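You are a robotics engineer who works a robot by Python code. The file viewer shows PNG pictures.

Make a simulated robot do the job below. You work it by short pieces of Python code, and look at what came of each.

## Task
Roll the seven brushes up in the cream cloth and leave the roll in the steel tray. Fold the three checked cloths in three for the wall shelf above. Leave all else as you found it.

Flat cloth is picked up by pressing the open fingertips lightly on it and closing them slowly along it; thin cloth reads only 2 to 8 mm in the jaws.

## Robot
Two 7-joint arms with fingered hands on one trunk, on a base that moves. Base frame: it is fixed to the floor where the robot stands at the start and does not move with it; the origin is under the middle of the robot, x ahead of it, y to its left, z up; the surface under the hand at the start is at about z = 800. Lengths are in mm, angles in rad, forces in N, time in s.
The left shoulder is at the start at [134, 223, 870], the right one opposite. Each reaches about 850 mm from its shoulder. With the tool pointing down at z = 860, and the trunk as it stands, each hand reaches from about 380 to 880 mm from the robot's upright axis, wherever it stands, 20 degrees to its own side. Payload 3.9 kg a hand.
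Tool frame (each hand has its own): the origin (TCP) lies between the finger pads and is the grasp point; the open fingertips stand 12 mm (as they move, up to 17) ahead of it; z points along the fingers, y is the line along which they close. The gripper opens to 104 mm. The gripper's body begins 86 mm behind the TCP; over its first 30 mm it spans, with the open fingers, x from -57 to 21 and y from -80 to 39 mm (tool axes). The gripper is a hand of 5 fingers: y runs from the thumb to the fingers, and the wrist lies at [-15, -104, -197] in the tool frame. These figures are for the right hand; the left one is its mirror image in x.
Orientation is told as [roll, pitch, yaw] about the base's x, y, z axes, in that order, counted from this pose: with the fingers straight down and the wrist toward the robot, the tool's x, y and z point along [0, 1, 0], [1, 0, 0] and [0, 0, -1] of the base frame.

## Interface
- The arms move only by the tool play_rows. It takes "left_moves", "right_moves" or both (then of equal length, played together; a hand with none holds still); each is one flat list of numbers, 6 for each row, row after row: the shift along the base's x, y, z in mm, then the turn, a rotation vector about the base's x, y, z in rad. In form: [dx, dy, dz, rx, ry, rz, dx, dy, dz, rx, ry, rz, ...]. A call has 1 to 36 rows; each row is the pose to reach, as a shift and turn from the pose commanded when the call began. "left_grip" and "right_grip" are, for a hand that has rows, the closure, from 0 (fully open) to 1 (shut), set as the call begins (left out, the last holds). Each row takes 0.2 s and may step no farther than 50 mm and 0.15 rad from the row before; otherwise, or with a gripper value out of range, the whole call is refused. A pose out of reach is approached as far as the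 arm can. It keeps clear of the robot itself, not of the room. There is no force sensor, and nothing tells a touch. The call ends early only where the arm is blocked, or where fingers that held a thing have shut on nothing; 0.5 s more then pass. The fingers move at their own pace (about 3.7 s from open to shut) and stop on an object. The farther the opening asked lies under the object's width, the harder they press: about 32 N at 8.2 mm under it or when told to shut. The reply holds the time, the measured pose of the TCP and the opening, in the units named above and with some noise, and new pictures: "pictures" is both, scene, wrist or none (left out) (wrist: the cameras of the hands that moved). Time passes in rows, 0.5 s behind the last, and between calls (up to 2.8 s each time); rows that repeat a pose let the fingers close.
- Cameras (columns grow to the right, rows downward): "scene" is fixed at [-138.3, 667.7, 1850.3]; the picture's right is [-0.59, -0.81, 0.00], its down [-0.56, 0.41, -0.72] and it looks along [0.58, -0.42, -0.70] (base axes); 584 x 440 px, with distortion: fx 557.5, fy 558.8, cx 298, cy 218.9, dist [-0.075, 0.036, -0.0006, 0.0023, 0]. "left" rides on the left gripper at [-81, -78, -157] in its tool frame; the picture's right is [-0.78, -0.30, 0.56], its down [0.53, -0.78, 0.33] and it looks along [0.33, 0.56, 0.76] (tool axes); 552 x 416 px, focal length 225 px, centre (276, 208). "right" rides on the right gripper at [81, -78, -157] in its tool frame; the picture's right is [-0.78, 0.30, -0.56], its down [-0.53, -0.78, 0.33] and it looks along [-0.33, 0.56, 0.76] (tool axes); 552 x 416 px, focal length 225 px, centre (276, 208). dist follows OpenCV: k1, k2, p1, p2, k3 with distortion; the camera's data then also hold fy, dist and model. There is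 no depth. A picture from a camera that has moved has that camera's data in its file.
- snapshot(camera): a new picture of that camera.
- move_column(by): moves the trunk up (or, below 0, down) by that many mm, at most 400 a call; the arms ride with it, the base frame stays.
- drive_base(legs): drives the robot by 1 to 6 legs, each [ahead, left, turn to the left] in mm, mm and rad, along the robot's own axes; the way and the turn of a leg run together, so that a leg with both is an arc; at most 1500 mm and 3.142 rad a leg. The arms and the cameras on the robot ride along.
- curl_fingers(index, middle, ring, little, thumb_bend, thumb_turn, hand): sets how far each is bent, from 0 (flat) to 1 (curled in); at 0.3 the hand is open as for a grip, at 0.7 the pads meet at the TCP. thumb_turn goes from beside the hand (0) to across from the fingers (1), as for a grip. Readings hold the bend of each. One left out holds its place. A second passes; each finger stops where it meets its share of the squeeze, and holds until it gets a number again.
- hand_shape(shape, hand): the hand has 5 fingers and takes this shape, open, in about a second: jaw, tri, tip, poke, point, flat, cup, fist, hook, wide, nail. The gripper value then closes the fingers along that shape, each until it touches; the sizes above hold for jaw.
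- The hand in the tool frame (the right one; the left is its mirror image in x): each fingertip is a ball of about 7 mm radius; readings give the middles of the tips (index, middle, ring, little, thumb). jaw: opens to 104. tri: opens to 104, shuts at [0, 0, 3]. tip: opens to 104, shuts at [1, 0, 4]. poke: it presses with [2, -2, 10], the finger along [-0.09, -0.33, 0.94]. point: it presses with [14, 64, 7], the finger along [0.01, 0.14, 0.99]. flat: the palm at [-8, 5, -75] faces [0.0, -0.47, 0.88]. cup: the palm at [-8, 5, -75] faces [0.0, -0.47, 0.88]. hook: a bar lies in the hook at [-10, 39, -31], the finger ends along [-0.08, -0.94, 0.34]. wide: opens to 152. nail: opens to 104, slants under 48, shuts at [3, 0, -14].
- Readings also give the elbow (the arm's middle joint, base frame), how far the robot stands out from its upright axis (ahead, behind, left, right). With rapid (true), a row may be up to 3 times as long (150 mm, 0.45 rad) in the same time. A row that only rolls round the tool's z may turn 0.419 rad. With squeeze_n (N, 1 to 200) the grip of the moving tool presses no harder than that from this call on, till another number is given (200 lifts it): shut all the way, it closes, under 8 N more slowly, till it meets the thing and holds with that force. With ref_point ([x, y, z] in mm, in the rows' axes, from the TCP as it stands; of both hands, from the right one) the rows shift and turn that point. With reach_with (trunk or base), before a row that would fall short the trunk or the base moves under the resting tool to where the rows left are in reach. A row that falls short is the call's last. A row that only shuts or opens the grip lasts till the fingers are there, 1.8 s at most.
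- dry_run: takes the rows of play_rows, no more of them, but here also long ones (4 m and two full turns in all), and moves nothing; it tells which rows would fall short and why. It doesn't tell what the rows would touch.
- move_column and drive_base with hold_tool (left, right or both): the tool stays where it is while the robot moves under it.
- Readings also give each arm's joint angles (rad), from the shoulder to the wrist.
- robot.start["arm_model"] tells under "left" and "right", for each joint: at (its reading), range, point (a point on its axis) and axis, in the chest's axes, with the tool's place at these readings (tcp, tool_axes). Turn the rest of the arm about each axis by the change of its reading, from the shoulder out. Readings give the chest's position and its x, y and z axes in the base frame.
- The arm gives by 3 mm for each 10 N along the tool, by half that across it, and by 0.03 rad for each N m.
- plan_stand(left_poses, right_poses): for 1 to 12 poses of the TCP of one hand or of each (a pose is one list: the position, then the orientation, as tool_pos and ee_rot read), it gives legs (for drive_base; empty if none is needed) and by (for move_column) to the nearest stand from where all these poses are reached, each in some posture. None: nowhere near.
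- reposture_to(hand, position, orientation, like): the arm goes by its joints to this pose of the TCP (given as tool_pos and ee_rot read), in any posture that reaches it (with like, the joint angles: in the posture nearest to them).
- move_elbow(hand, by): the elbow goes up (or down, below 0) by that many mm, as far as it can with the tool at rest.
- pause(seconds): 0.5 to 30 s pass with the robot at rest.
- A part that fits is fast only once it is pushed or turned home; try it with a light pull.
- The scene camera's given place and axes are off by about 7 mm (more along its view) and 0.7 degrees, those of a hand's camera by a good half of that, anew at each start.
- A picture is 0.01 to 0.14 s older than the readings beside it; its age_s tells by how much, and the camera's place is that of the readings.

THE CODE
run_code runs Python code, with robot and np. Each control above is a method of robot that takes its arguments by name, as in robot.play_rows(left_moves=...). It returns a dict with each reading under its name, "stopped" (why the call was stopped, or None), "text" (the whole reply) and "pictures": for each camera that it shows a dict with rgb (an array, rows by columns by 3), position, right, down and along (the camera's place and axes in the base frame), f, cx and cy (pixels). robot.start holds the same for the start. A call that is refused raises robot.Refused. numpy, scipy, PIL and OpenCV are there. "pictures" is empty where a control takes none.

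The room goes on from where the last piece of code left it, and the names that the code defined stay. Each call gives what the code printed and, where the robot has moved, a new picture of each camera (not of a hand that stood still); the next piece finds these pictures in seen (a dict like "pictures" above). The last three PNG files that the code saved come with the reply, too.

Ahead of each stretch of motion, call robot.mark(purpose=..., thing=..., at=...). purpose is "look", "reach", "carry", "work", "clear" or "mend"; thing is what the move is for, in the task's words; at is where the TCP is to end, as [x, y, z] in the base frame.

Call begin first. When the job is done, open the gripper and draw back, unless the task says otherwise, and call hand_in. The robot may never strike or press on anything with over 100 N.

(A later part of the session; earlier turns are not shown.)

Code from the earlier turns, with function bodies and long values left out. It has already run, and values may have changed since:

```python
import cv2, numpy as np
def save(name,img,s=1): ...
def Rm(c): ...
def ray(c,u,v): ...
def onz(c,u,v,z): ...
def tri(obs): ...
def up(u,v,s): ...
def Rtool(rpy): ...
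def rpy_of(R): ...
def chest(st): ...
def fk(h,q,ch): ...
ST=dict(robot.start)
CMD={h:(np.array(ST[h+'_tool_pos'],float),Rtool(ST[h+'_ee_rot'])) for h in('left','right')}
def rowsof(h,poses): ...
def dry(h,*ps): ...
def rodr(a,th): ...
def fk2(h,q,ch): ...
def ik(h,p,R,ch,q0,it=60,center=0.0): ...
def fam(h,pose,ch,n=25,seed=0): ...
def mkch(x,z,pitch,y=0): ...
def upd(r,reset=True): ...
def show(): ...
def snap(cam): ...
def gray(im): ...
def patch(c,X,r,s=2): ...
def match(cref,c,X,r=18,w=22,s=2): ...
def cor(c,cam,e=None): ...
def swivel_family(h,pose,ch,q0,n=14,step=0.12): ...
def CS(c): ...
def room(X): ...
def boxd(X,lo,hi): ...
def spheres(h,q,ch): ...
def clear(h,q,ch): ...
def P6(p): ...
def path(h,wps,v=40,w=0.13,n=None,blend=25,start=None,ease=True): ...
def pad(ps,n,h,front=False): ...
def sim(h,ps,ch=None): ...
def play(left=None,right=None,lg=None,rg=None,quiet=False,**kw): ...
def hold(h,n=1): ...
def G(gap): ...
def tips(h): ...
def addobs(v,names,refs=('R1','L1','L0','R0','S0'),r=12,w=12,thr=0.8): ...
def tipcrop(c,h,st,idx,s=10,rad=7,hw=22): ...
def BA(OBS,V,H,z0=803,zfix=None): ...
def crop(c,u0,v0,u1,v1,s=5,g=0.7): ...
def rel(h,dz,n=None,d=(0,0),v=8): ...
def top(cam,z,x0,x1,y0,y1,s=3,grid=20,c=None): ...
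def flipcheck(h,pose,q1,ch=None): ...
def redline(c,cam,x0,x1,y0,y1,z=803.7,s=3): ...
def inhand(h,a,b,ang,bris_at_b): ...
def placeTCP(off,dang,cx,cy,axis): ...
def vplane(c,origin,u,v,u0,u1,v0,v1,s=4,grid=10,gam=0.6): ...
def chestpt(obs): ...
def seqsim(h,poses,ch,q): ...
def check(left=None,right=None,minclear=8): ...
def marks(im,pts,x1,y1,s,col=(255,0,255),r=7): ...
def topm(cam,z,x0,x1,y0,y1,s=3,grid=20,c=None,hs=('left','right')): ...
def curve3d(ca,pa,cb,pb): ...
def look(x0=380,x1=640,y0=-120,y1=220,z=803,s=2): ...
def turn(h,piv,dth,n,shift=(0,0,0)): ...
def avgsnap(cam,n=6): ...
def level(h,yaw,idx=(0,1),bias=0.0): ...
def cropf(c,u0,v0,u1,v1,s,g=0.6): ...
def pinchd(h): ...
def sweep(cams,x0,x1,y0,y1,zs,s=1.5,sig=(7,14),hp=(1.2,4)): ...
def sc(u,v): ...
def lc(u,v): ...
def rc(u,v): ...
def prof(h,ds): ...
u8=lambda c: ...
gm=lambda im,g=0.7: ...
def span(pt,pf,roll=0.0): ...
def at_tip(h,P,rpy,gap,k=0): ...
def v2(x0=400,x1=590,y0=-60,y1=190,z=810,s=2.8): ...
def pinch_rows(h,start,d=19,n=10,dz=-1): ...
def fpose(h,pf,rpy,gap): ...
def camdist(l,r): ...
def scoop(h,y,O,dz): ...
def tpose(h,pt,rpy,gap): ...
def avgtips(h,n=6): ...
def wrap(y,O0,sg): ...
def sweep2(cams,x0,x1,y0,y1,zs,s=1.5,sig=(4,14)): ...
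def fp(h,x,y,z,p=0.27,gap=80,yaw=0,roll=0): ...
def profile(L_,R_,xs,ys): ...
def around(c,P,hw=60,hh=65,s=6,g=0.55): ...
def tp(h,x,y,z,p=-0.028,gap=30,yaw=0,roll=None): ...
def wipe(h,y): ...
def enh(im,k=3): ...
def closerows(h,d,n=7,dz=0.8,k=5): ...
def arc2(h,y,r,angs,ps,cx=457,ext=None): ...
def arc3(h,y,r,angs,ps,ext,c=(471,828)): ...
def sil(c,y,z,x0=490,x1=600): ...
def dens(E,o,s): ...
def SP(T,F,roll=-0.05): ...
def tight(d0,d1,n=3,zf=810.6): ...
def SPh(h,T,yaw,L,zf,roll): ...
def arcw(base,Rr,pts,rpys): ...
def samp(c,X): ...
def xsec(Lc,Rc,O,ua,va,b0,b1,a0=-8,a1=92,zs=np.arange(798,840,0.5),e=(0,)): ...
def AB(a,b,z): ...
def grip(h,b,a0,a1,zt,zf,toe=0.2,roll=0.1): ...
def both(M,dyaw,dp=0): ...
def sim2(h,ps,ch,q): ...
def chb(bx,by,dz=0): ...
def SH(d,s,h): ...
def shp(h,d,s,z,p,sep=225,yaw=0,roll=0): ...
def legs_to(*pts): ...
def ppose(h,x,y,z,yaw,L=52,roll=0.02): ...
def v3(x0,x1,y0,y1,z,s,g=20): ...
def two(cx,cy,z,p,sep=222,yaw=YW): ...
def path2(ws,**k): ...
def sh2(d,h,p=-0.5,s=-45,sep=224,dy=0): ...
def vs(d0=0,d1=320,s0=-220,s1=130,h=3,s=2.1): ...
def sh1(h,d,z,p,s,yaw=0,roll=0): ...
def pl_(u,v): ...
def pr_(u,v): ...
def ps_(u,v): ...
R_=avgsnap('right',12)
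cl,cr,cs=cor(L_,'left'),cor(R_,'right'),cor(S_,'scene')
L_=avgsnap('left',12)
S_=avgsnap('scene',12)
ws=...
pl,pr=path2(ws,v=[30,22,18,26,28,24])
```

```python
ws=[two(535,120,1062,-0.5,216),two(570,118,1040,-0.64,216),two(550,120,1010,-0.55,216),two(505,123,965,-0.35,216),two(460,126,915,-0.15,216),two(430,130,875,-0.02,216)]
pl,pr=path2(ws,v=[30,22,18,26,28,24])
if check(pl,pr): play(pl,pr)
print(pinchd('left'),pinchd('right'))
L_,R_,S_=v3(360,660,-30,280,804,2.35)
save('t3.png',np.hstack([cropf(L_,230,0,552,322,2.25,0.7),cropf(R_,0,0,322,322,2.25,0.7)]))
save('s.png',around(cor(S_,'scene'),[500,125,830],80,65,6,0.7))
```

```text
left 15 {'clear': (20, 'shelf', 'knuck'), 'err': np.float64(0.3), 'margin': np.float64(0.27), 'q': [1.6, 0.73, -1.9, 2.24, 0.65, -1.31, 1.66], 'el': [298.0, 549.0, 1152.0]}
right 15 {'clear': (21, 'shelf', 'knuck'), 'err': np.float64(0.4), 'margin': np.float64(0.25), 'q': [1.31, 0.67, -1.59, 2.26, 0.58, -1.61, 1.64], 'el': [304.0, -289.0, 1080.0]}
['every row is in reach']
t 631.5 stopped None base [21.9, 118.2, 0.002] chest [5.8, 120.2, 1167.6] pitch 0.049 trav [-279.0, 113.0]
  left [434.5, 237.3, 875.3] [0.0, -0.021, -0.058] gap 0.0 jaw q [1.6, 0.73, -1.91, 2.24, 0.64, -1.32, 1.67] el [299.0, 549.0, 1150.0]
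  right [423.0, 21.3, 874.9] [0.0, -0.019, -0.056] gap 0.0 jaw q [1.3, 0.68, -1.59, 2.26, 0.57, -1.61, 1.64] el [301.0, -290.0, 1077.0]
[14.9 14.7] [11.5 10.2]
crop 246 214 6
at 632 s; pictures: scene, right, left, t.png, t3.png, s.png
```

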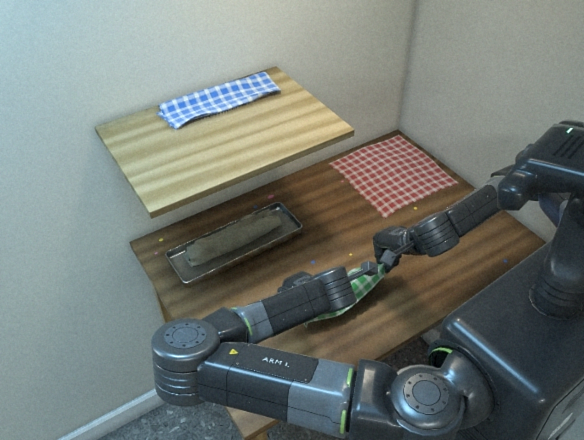

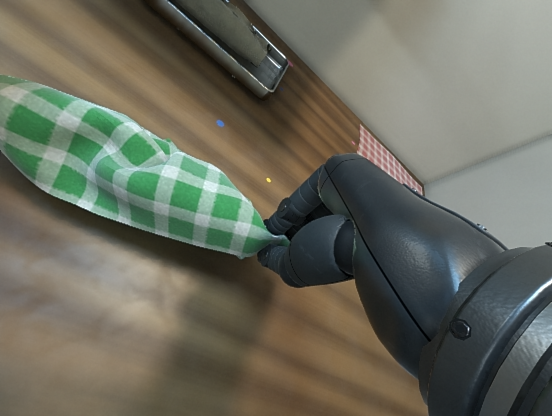

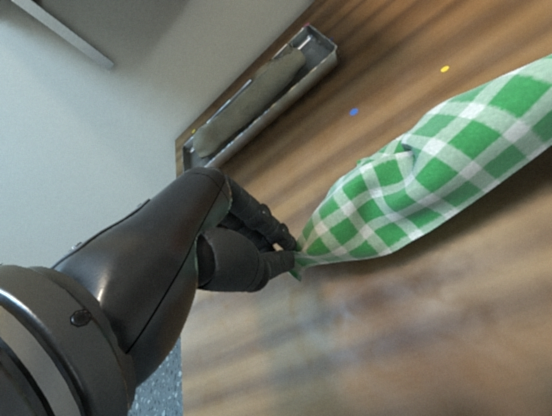

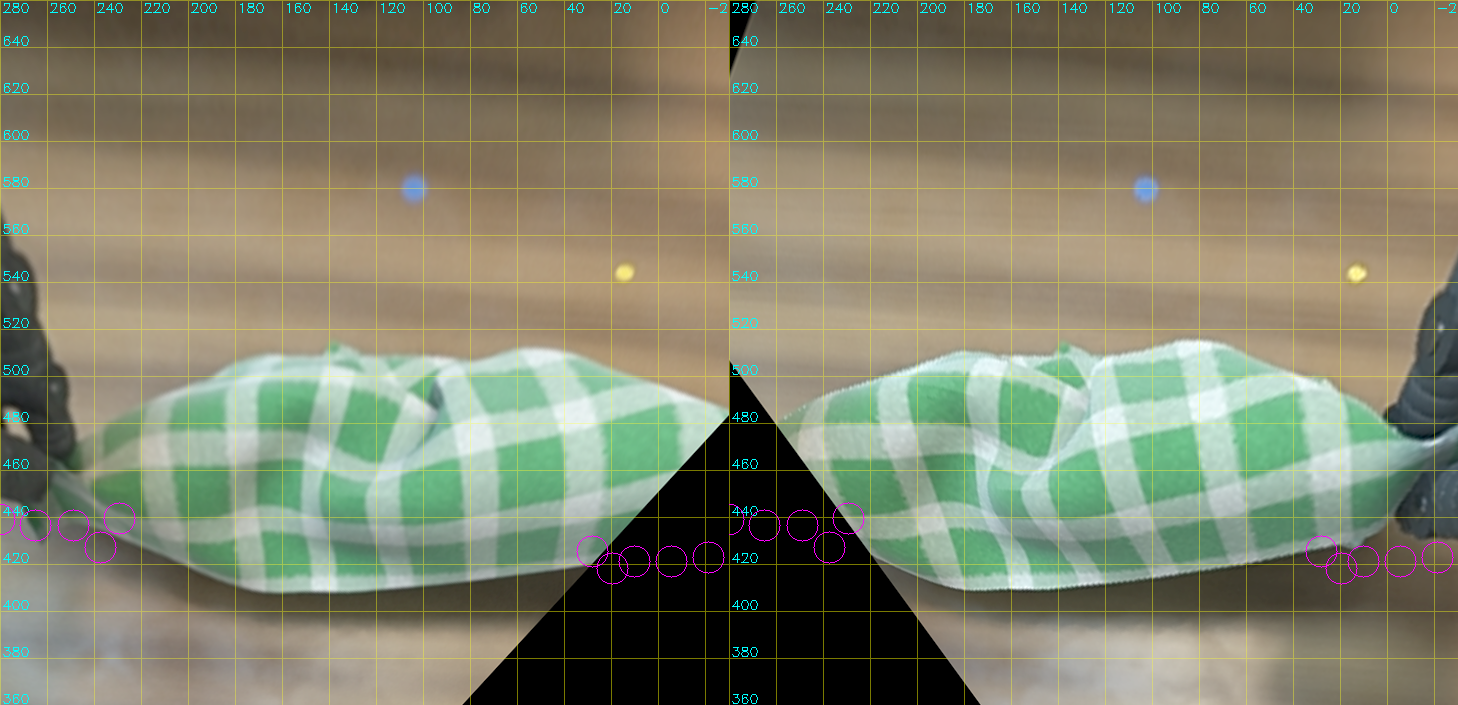

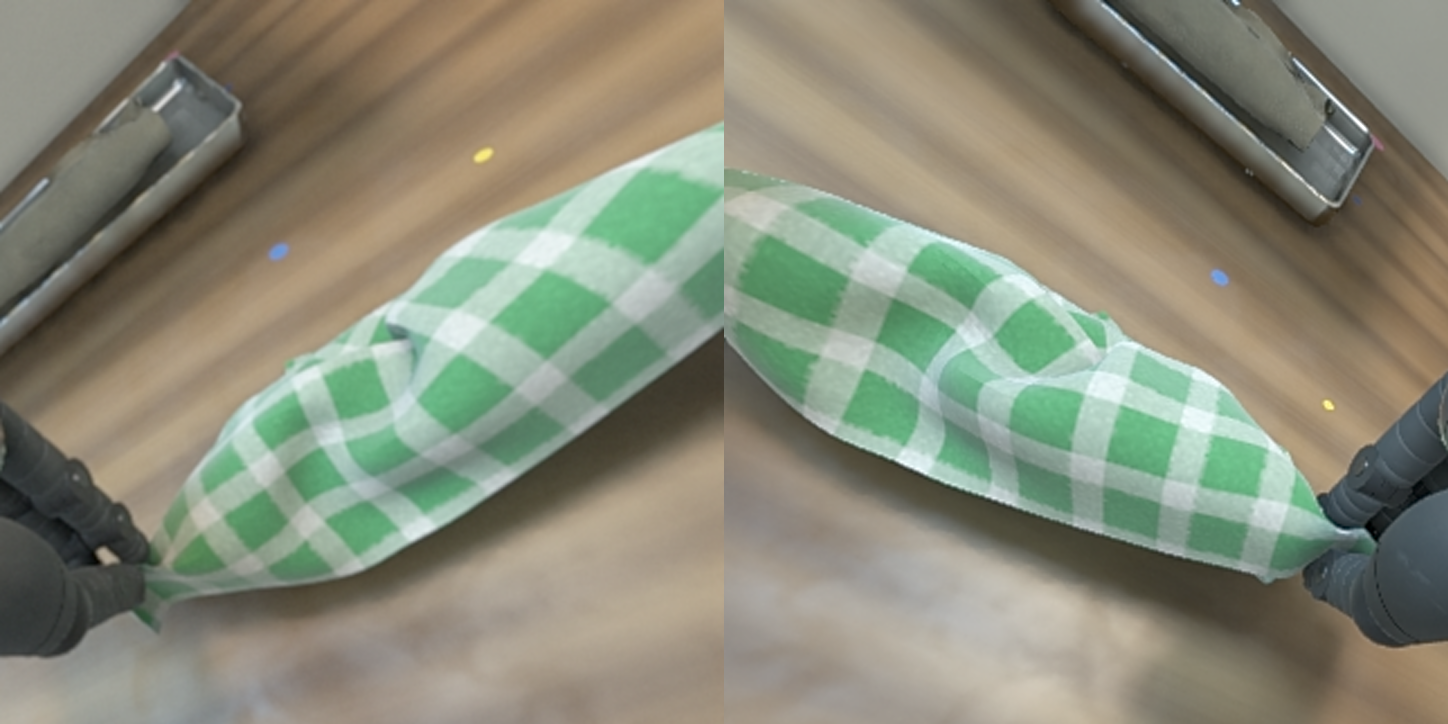

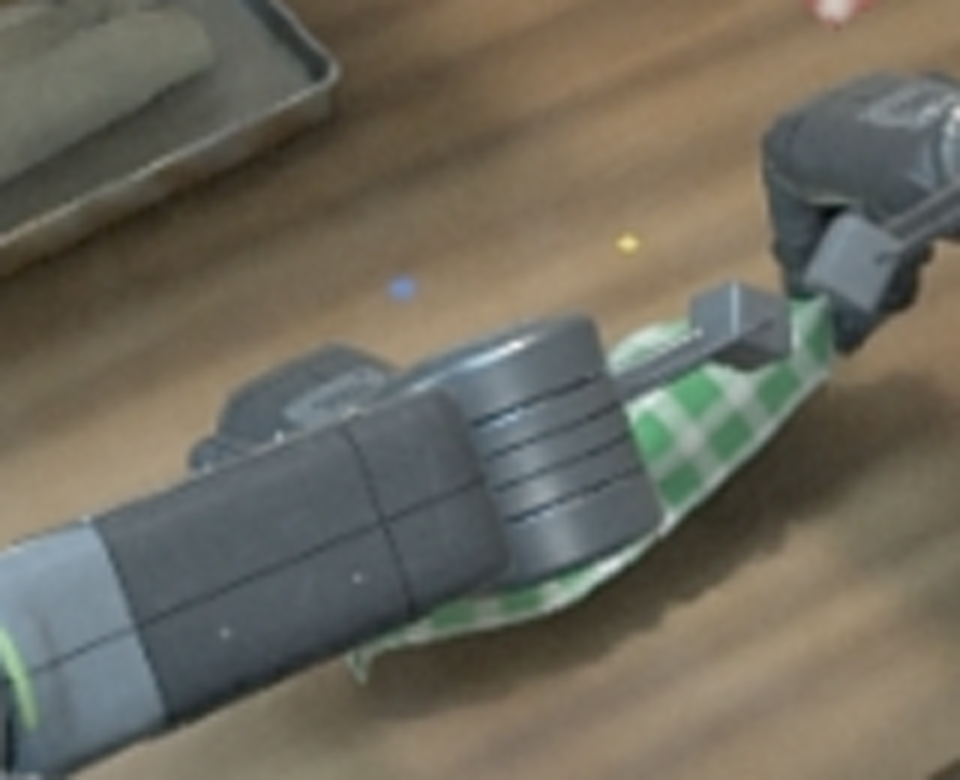

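```python
pr=prof('right',[(0,-1,-6),(0,-2,-12),(0,-3,-16),(0,-5,-16),(2,-14,-8),(10,-26,10)])+path('right',[[480,-5,900,0,-0.03,0.2]],start=(CMD['right'][0]+[10,-26,10],CMD['right'][1]),n=3)
robot.mark(purpose='mend',thing='green checked cloth',at=[480,-5,900])
if check(None,pr): play(None,pr,rg=G(36))
L_,R_,S_=v3(340,620,-30,280,804,2.35)
save('t3.png',np.hstack([cropf(L_,230,0,552,322,2.25,0.7),cropf(R_,0,40,322,362,2.25,0.7)]))
save('s.png',around(cor(S_,'scene'),[470,125,830],80,65,6,0.7))
```

```text
right 9 {'clear': (20, 'side', 'elbow'), 'err': np.float64(0.4), 'margin': np.float64(0.25), 'q': [1.4, 0.82, -1.55, 2.13, 0.74, -1.26, 1.23], 'el': [279.0, -329.0, 1110.0]}
['every row is in reach']
t 634.0 stopped None base [21.9, 118.2, 0.002] chest [5.6, 120.1, 1168.6] pitch 0.048 trav [-279.0, 113.0]
  left [434.6, 237.3, 875.5] [0.0, -0.023, -0.058] gap 0.0 jaw q [1.59, 0.73, -1.91, 2.24, 0.64, -1.32, 1.67] el [299.0, 549.0, 1150.0]
  right [480.2, -5.9, 899.8] [0.0, -0.033, 0.201] gap 36.2 jaw q [1.4, 0.83, -1.57, 2.13, 0.72, -1.24, 1.24] el [277.0, -329.0, 1112.0]
crop 254 222 6
at 634 s; pictures: scene, right, t.png, t3.png, s.png
```

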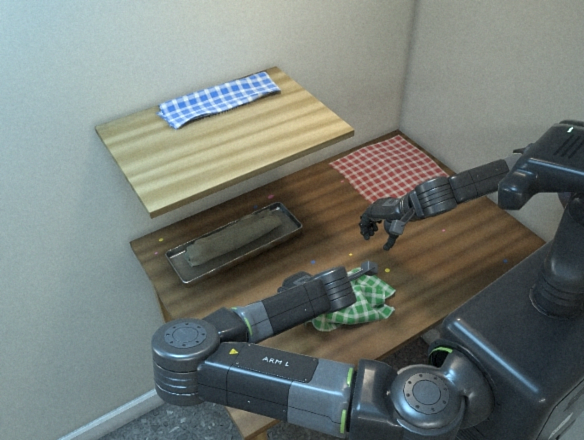

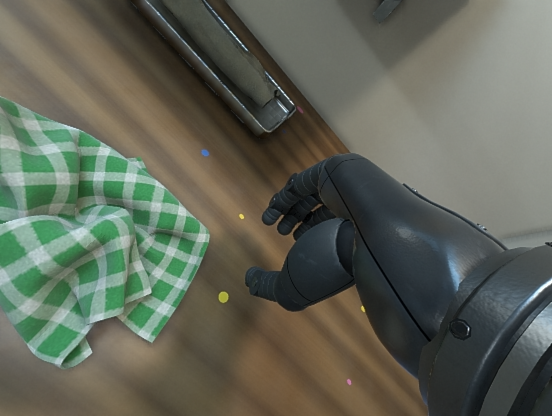

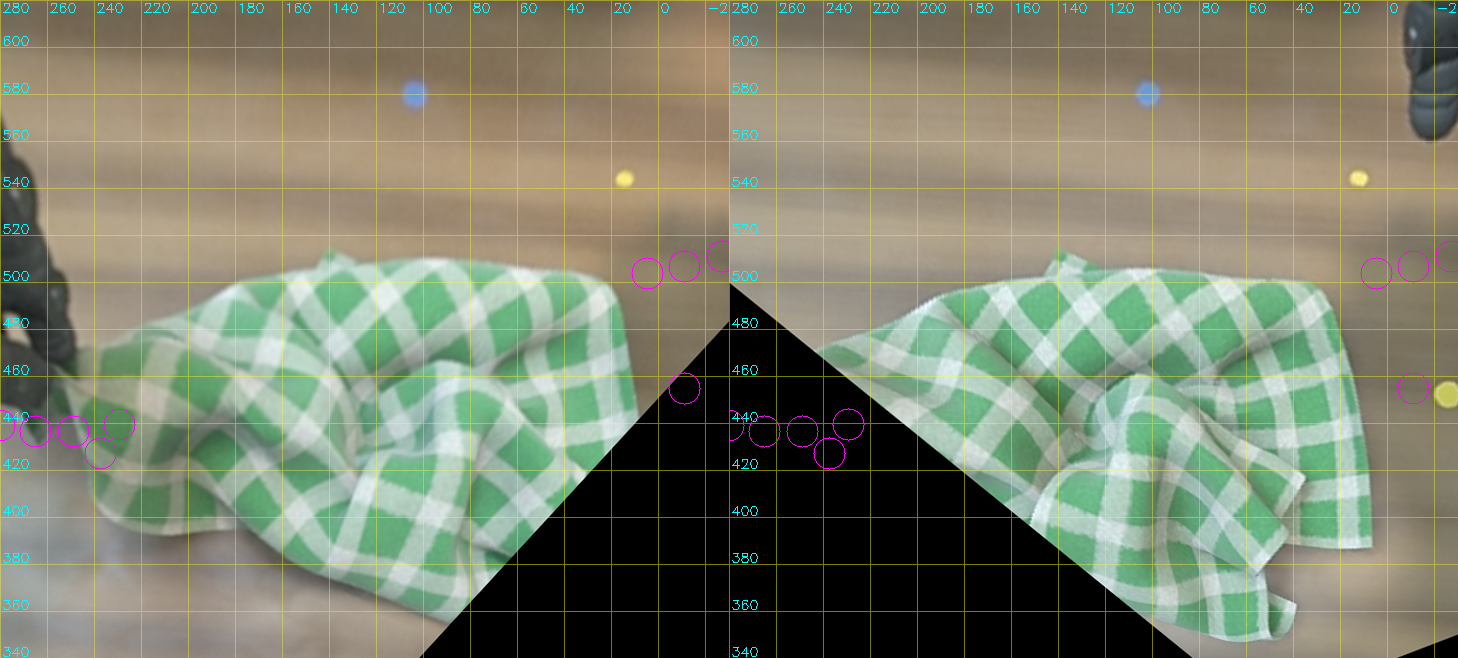

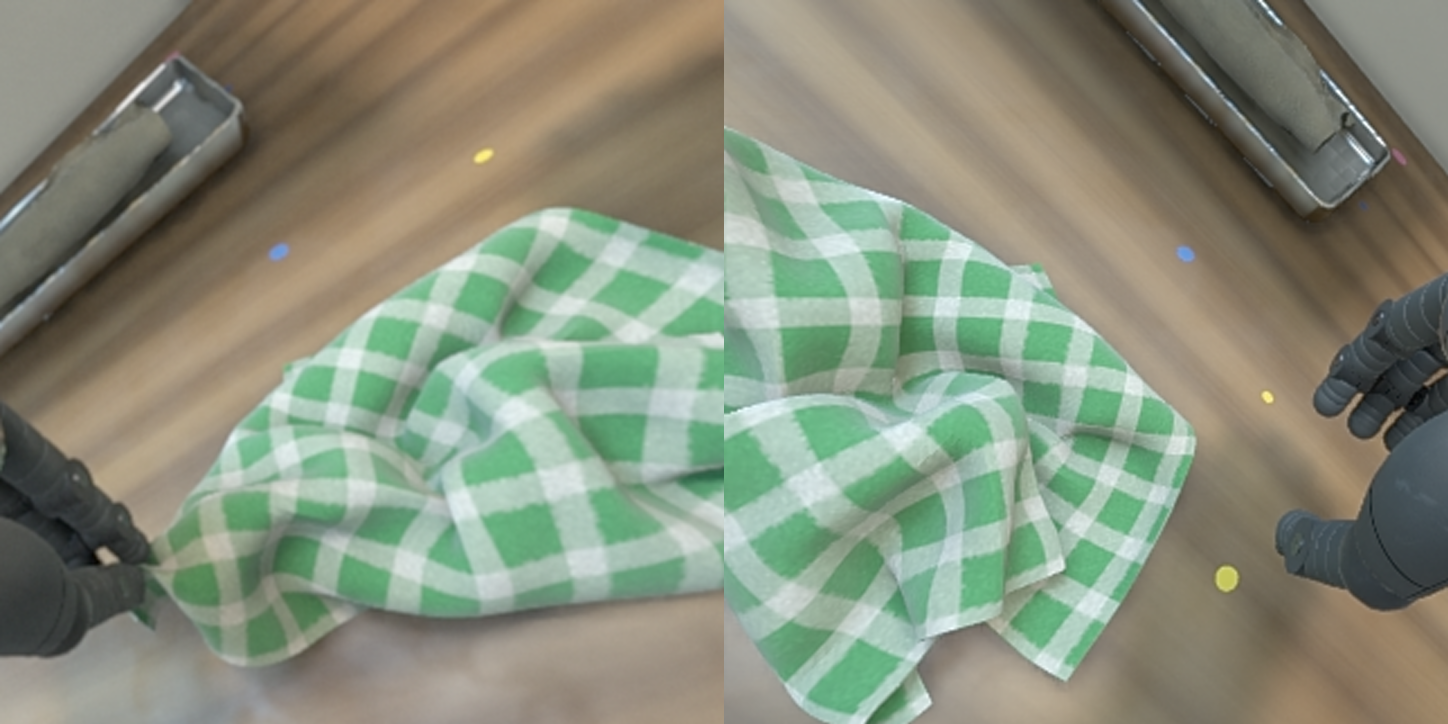

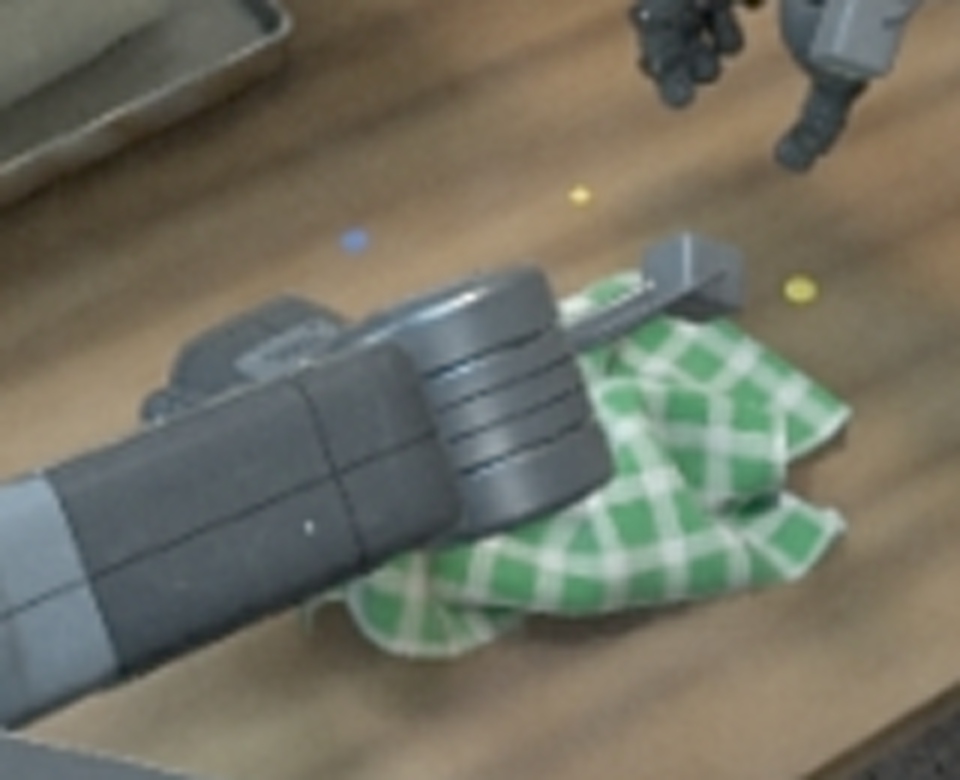

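```python
R0_=avgsnap('right',8)
robot.mark(purpose='reach',thing='green checked cloth',at=[360,55,830])
r=robot.drive_base(legs=legs_to((-70,122)),hold_tool='left');upd(r);show()
R_=avgsnap('right',8);S_=avgsnap('scene',8)
P=[365,55,808]
save('t3.png',np.hstack([around(cor(R0_,'right'),P,60,60,6,0.7),around(cor(R_,'right'),P,60,60,6,0.7)]))
save('s.png',around(cor(S_,'scene'),P,30,25,14,0.7))
save('t.png',np.hstack([gm(topm('right',806,320,460,-10,130,5,20,c=u8(R0_))),gm(topm('right',806,320,460,-10,130,5,20,c=u8(R_)))]))
```

```text
t 636.6 stopped None base [-71.2, 127.5, 0.009] chest [-84.7, 123.0, 1167.3] pitch 0.05 trav [-278.0, 113.0]
  left [436.2, 236.8, 875.0] [0.0, -0.021, -0.058] gap 0.0 jaw q [1.62, 0.64, -1.88, 1.91, 0.77, -1.13, 1.48] el [224.0, 529.0, 1157.0]
  right [388.8, -3.0, 899.3] [0.0, -0.033, 0.201] gap 36.2 jaw q [1.4, 0.83, -1.57, 2.13, 0.72, -1.25, 1.24] el [186.0, -327.0, 1111.0]
crop 14 278 6
crop 107 186 6
crop 357 282 14
at 637 s; pictures: scene, right, t3.png, s.png, t.png
```

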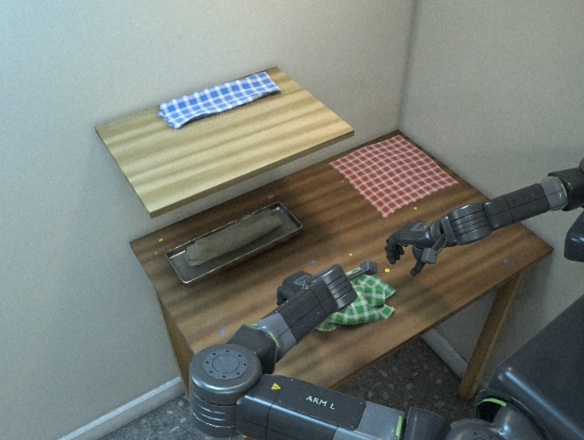

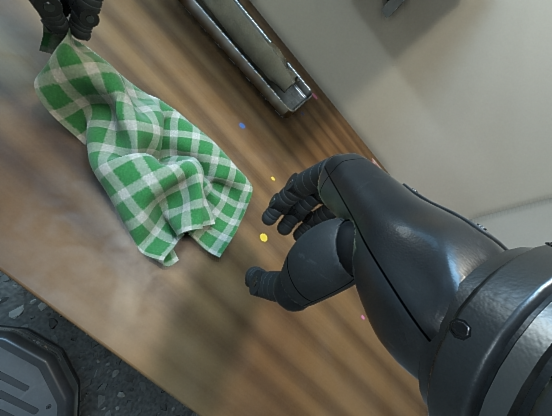

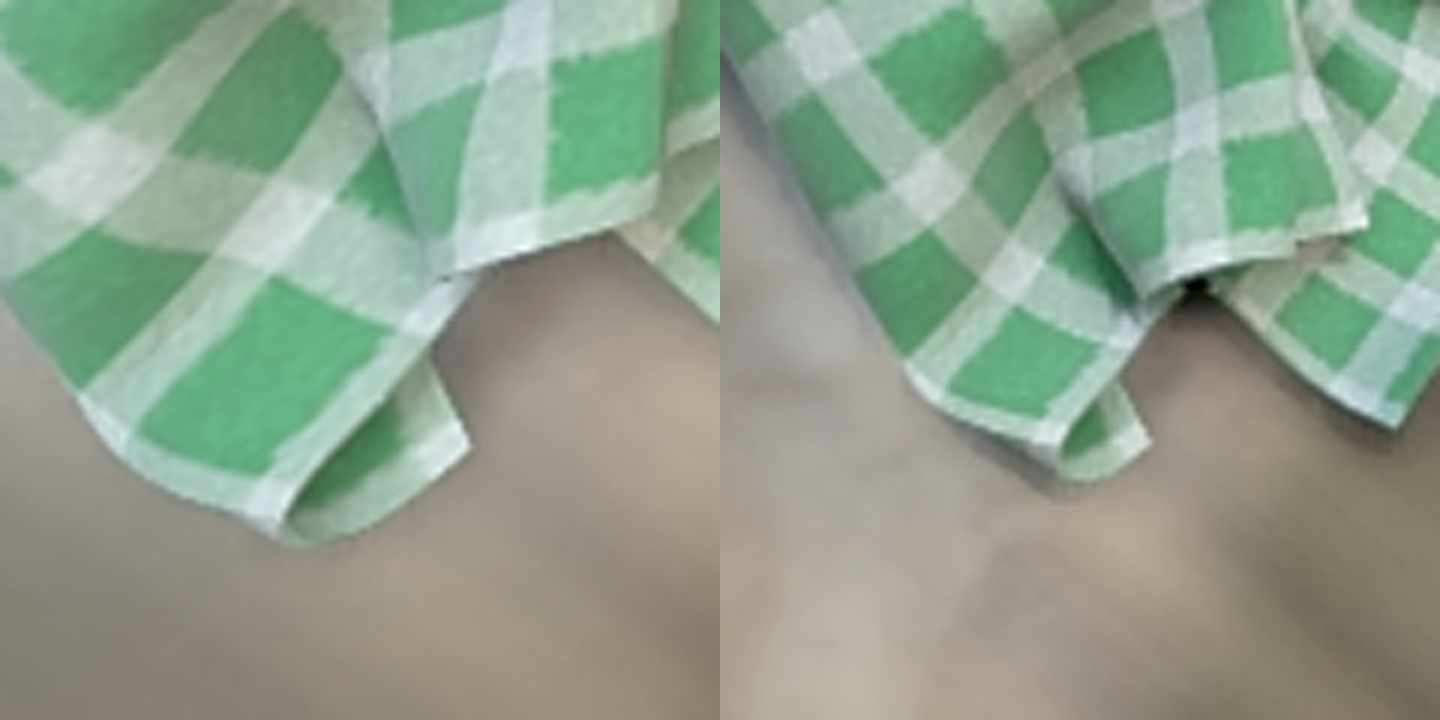

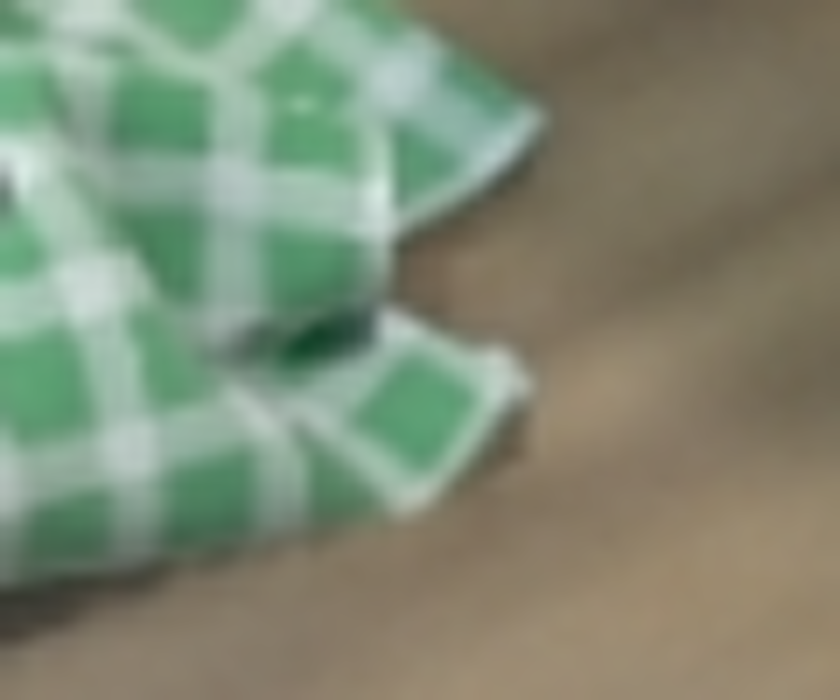

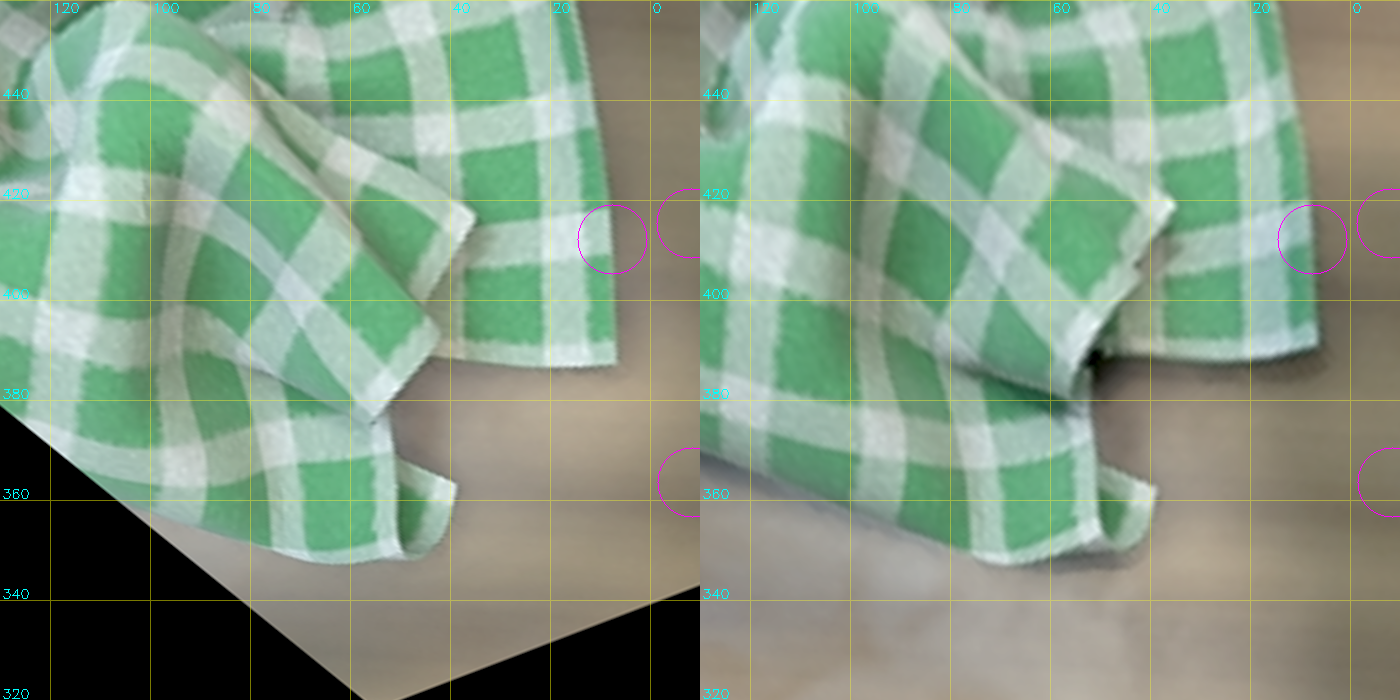

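```python
YA=-0.15;u=np.array([np.cos(YA),np.sin(YA),0]);T=np.array([376,68,0])-u*50
J0=SPh('right',[T[0],T[1],832],YA,50,834,0.02);J1=SPh('right',[T[0],T[1],805],YA,50,808,0.02)
pr=path('right',[(J0[0]+[6,-12,18],J0[1]),J0,J1],v=[30,18,10])
print(camdist(pad([],len(pr),'left'),pr))
if check(None,pr):
    play(None,pr);print(tips('right').round(1)[[0,1,4]])
R_=avgsnap('right',6)
save('t.png',np.hstack([gm(topm('right',806,310,450,-10,130,5,20,c=u8(R_))),cropf(R_,190,170,330,310,5,0.7)]))
```

```text
74.92866539129709
right 9 {'clear': (28, 'side', 'elbow'), 'err': np.float64(0.3), 'margin': np.float64(0.34), 'q': [1.19, 0.47, -1.69, 2.05, 0.37, -1.63, 1.8], 'el': [229.0, -230.0, 1034.0]}
['every row is in reach']
t 638.9 stopped None base [-71.3, 127.5, 0.009] chest [-86.5, 123.6, 1166.6] pitch 0.049 trav [-278.0, 113.0]
  left [435.0, 237.5, 875.6] [0.0, -0.023, -0.058] gap 0.0 jaw q [1.62, 0.64, -1.88, 1.91, 0.77, -1.13, 1.48] el [224.0, 529.0, 1157.0]
  right [349.5, 72.8, 813.9] [0.026, -0.082, -0.154] gap 37.1 jaw q [1.18, 0.48, -1.68, 2.05, 0.36, -1.63, 1.8] el [225.9, -230.0, 1032.0]
[[375.2  74.6 812. ]
 [372.6  58.8 812.5]
 [324.1  76.  808.6]]
at 639 s; pictures: scene, right, t.png
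```

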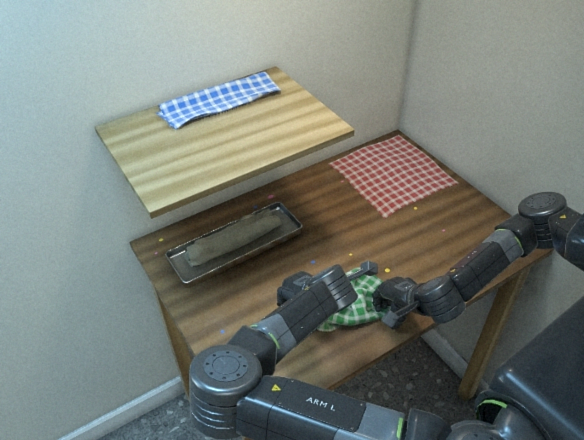

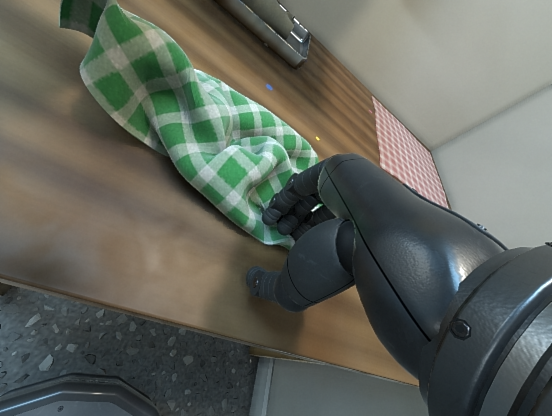

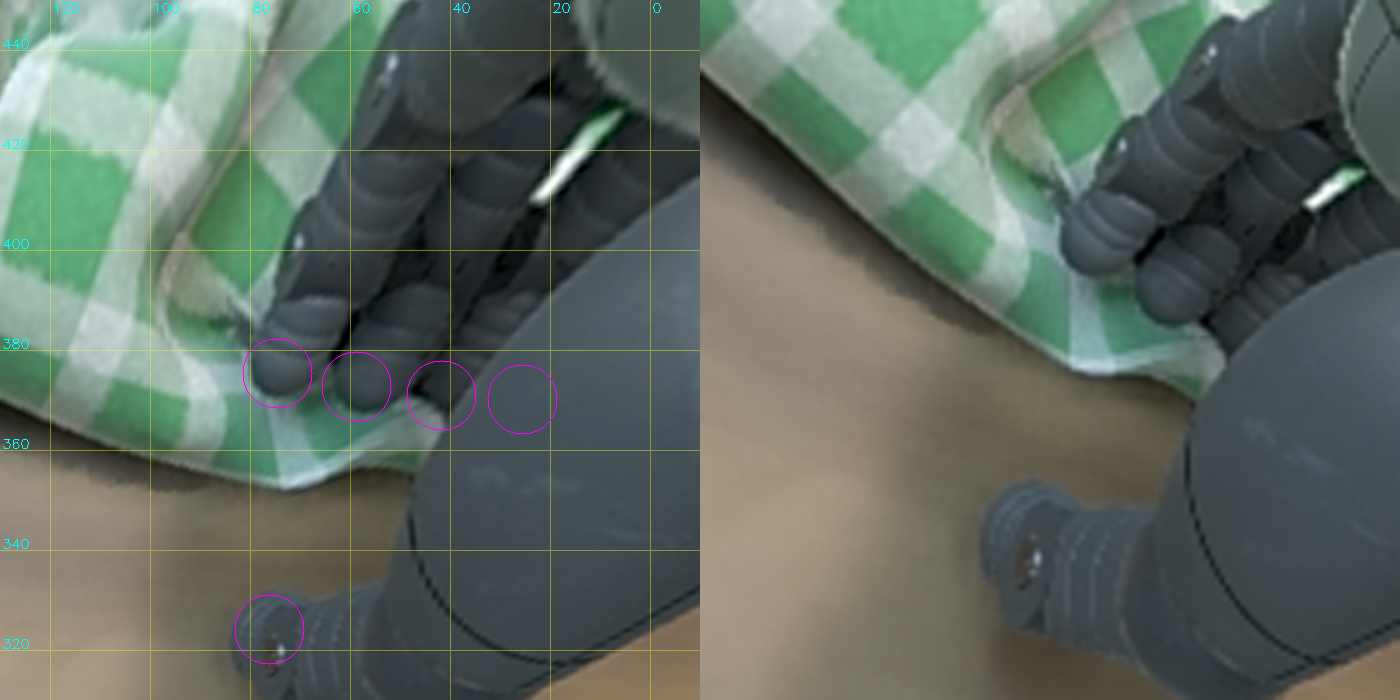

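```python
robot.mark(purpose='work',thing='green checked cloth',at=[366,70,814])
play(None,closerows('right',18,9,dz=0.3,k=7),rg=1,squeeze_n=13)
print(pinchd('right'))
pr=path('right',[(CMD['right'][0]+[2,0,18],CMD['right'][1]),[400,40,880,0,-0.08,-0.1]],v=[9,22])
play(None,pr);print(pinchd('right'))
R_=avgsnap('right',4);L_=avgsnap('left',4)
save('t3.png',np.hstack([cropf(L_,230,0,552,322,2.25,0.7),cropf(R_,0,40,322,362,2.25,0.7)]))
```

```text
t 641.2 stopped None base [-71.2, 127.5, 0.009] chest [-85.9, 123.9, 1166.5] pitch 0.049 trav [-278.0, 113.0]
  left [435.3, 237.7, 875.5] [0.0, -0.023, -0.058] gap 0.0 jaw q [1.62, 0.64, -1.88, 1.91, 0.77, -1.13, 1.48] el [224.0, 529.0, 1157.0]
  right [368.5, 71.0, 813.7] [0.023, -0.089, -0.15] gap 0.0 jaw q [1.19, 0.48, -1.66, 2.0, 0.37, -1.58, 1.76] el [227.0, -231.0, 1034.0]
[ 9.6 16.4]
t 643.2 stopped None base [-71.3, 127.5, 0.009] chest [-85.3, 123.4, 1167.3] pitch 0.049 trav [-278.0, 113.0]
  left [435.5, 237.4, 875.5] [0.0, -0.023, -0.056] gap 0.0 jaw q [1.62, 0.64, -1.88, 1.91, 0.77, -1.13, 1.48] el [224.0, 529.0, 1157.0]
  right [399.4, 40.4, 880.6] [0.0, -0.084, -0.1] gap 0.0 jaw q [1.34, 0.58, -1.58, 2.05, 0.56, -1.54, 1.6] el [229.0, -262.0, 1083.0]
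[ 9.2 12.5]
at 643 s; pictures: scene, right, t3.png
```

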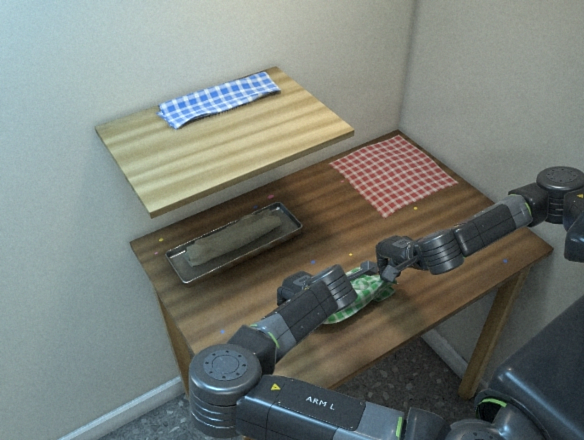

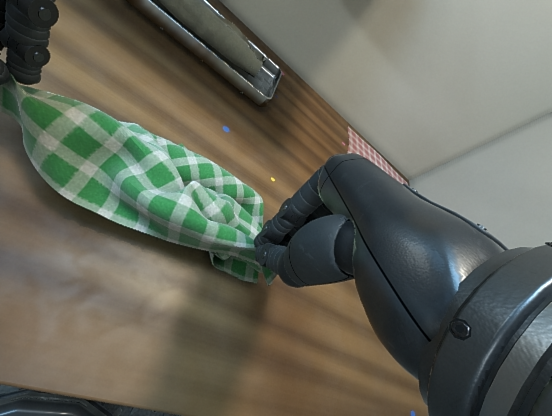

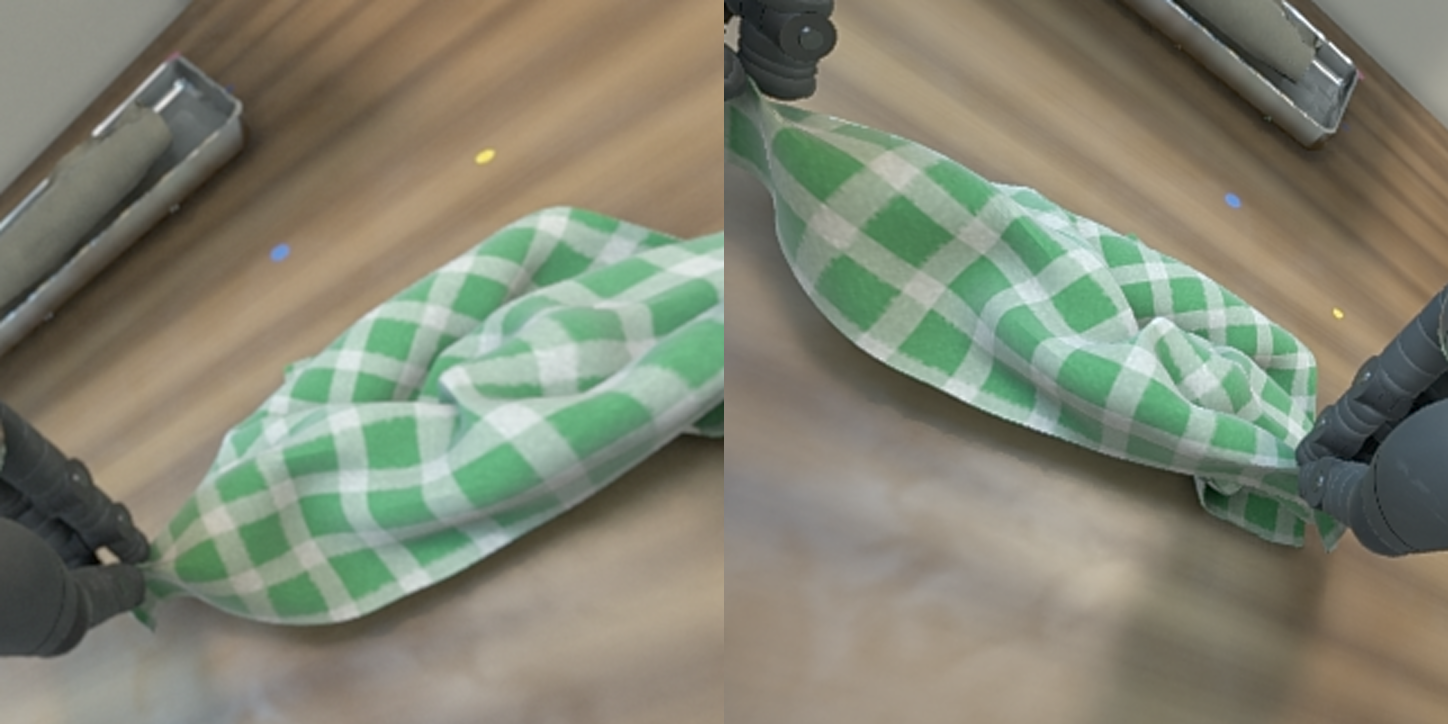

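```python
pl,pr=path2([two(440,135,960,-0.15,216),two(490,135,1090,-0.35,224)],v=[24,30])
robot.mark(purpose='work',thing='green checked cloth',at=pr[-1][0].round().tolist())
if check(pl,pr): play(pl,pr)
print(pinchd('left'),pinchd('right'))
L_=avgsnap('left',4);R_=avgsnap('right',4);S_=avgsnap('scene',4)
save('t3.png',np.hstack([cropf(L_,200,60,552,416,2.1,0.7),cropf(R_,0,60,352,416,2.1,0.7)]))
save('s.png',around(cor(S_,'scene'),[495,125,940],80,70,6,0.7))
```

```text
left 10 {'clear': (68, 'shelf', 'knuck'), 'err': np.float64(0.2), 'margin': np.float64(0.51), 'q': [1.94, 0.7, -1.72, 1.92, 0.87, -1.19, 1.34], 'el': [200.0, 544.0, 1243.0]}
right 10 {'clear': (68, 'shelf', 'knuck'), 'err': np.float64(0.2), 'margin': np.float64(0.46), 'q': [1.68, 0.61, -1.39, 1.94, 0.72, -1.54, 1.33], 'el': [236.0, -269.0, 1182.0]}
['every row is in reach']
t 645.7 stopped None base [-71.3, 127.5, 0.009] chest [-85.0, 123.5, 1166.8] pitch 0.05 trav [-278.0, 113.0]
  left [496.0, 246.8, 1090.6] [0.003, -0.353, -0.059] gap 0.0 jaw q [1.94, 0.7, -1.72, 1.93, 0.85, -1.2, 1.35] el [200.0, 545.0, 1240.0]
  right [483.8, 24.0, 1090.1] [0.0, -0.349, -0.056] gap 0.0 jaw q [1.67, 0.61, -1.39, 1.95, 0.71, -1.54, 1.34] el [235.0, -269.0, 1180.0]
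[14.9 14.7] [ 9.2 12.5]
crop 249 178 6
at 646 s; pictures: scene, right, left, t3.png, s.png
```

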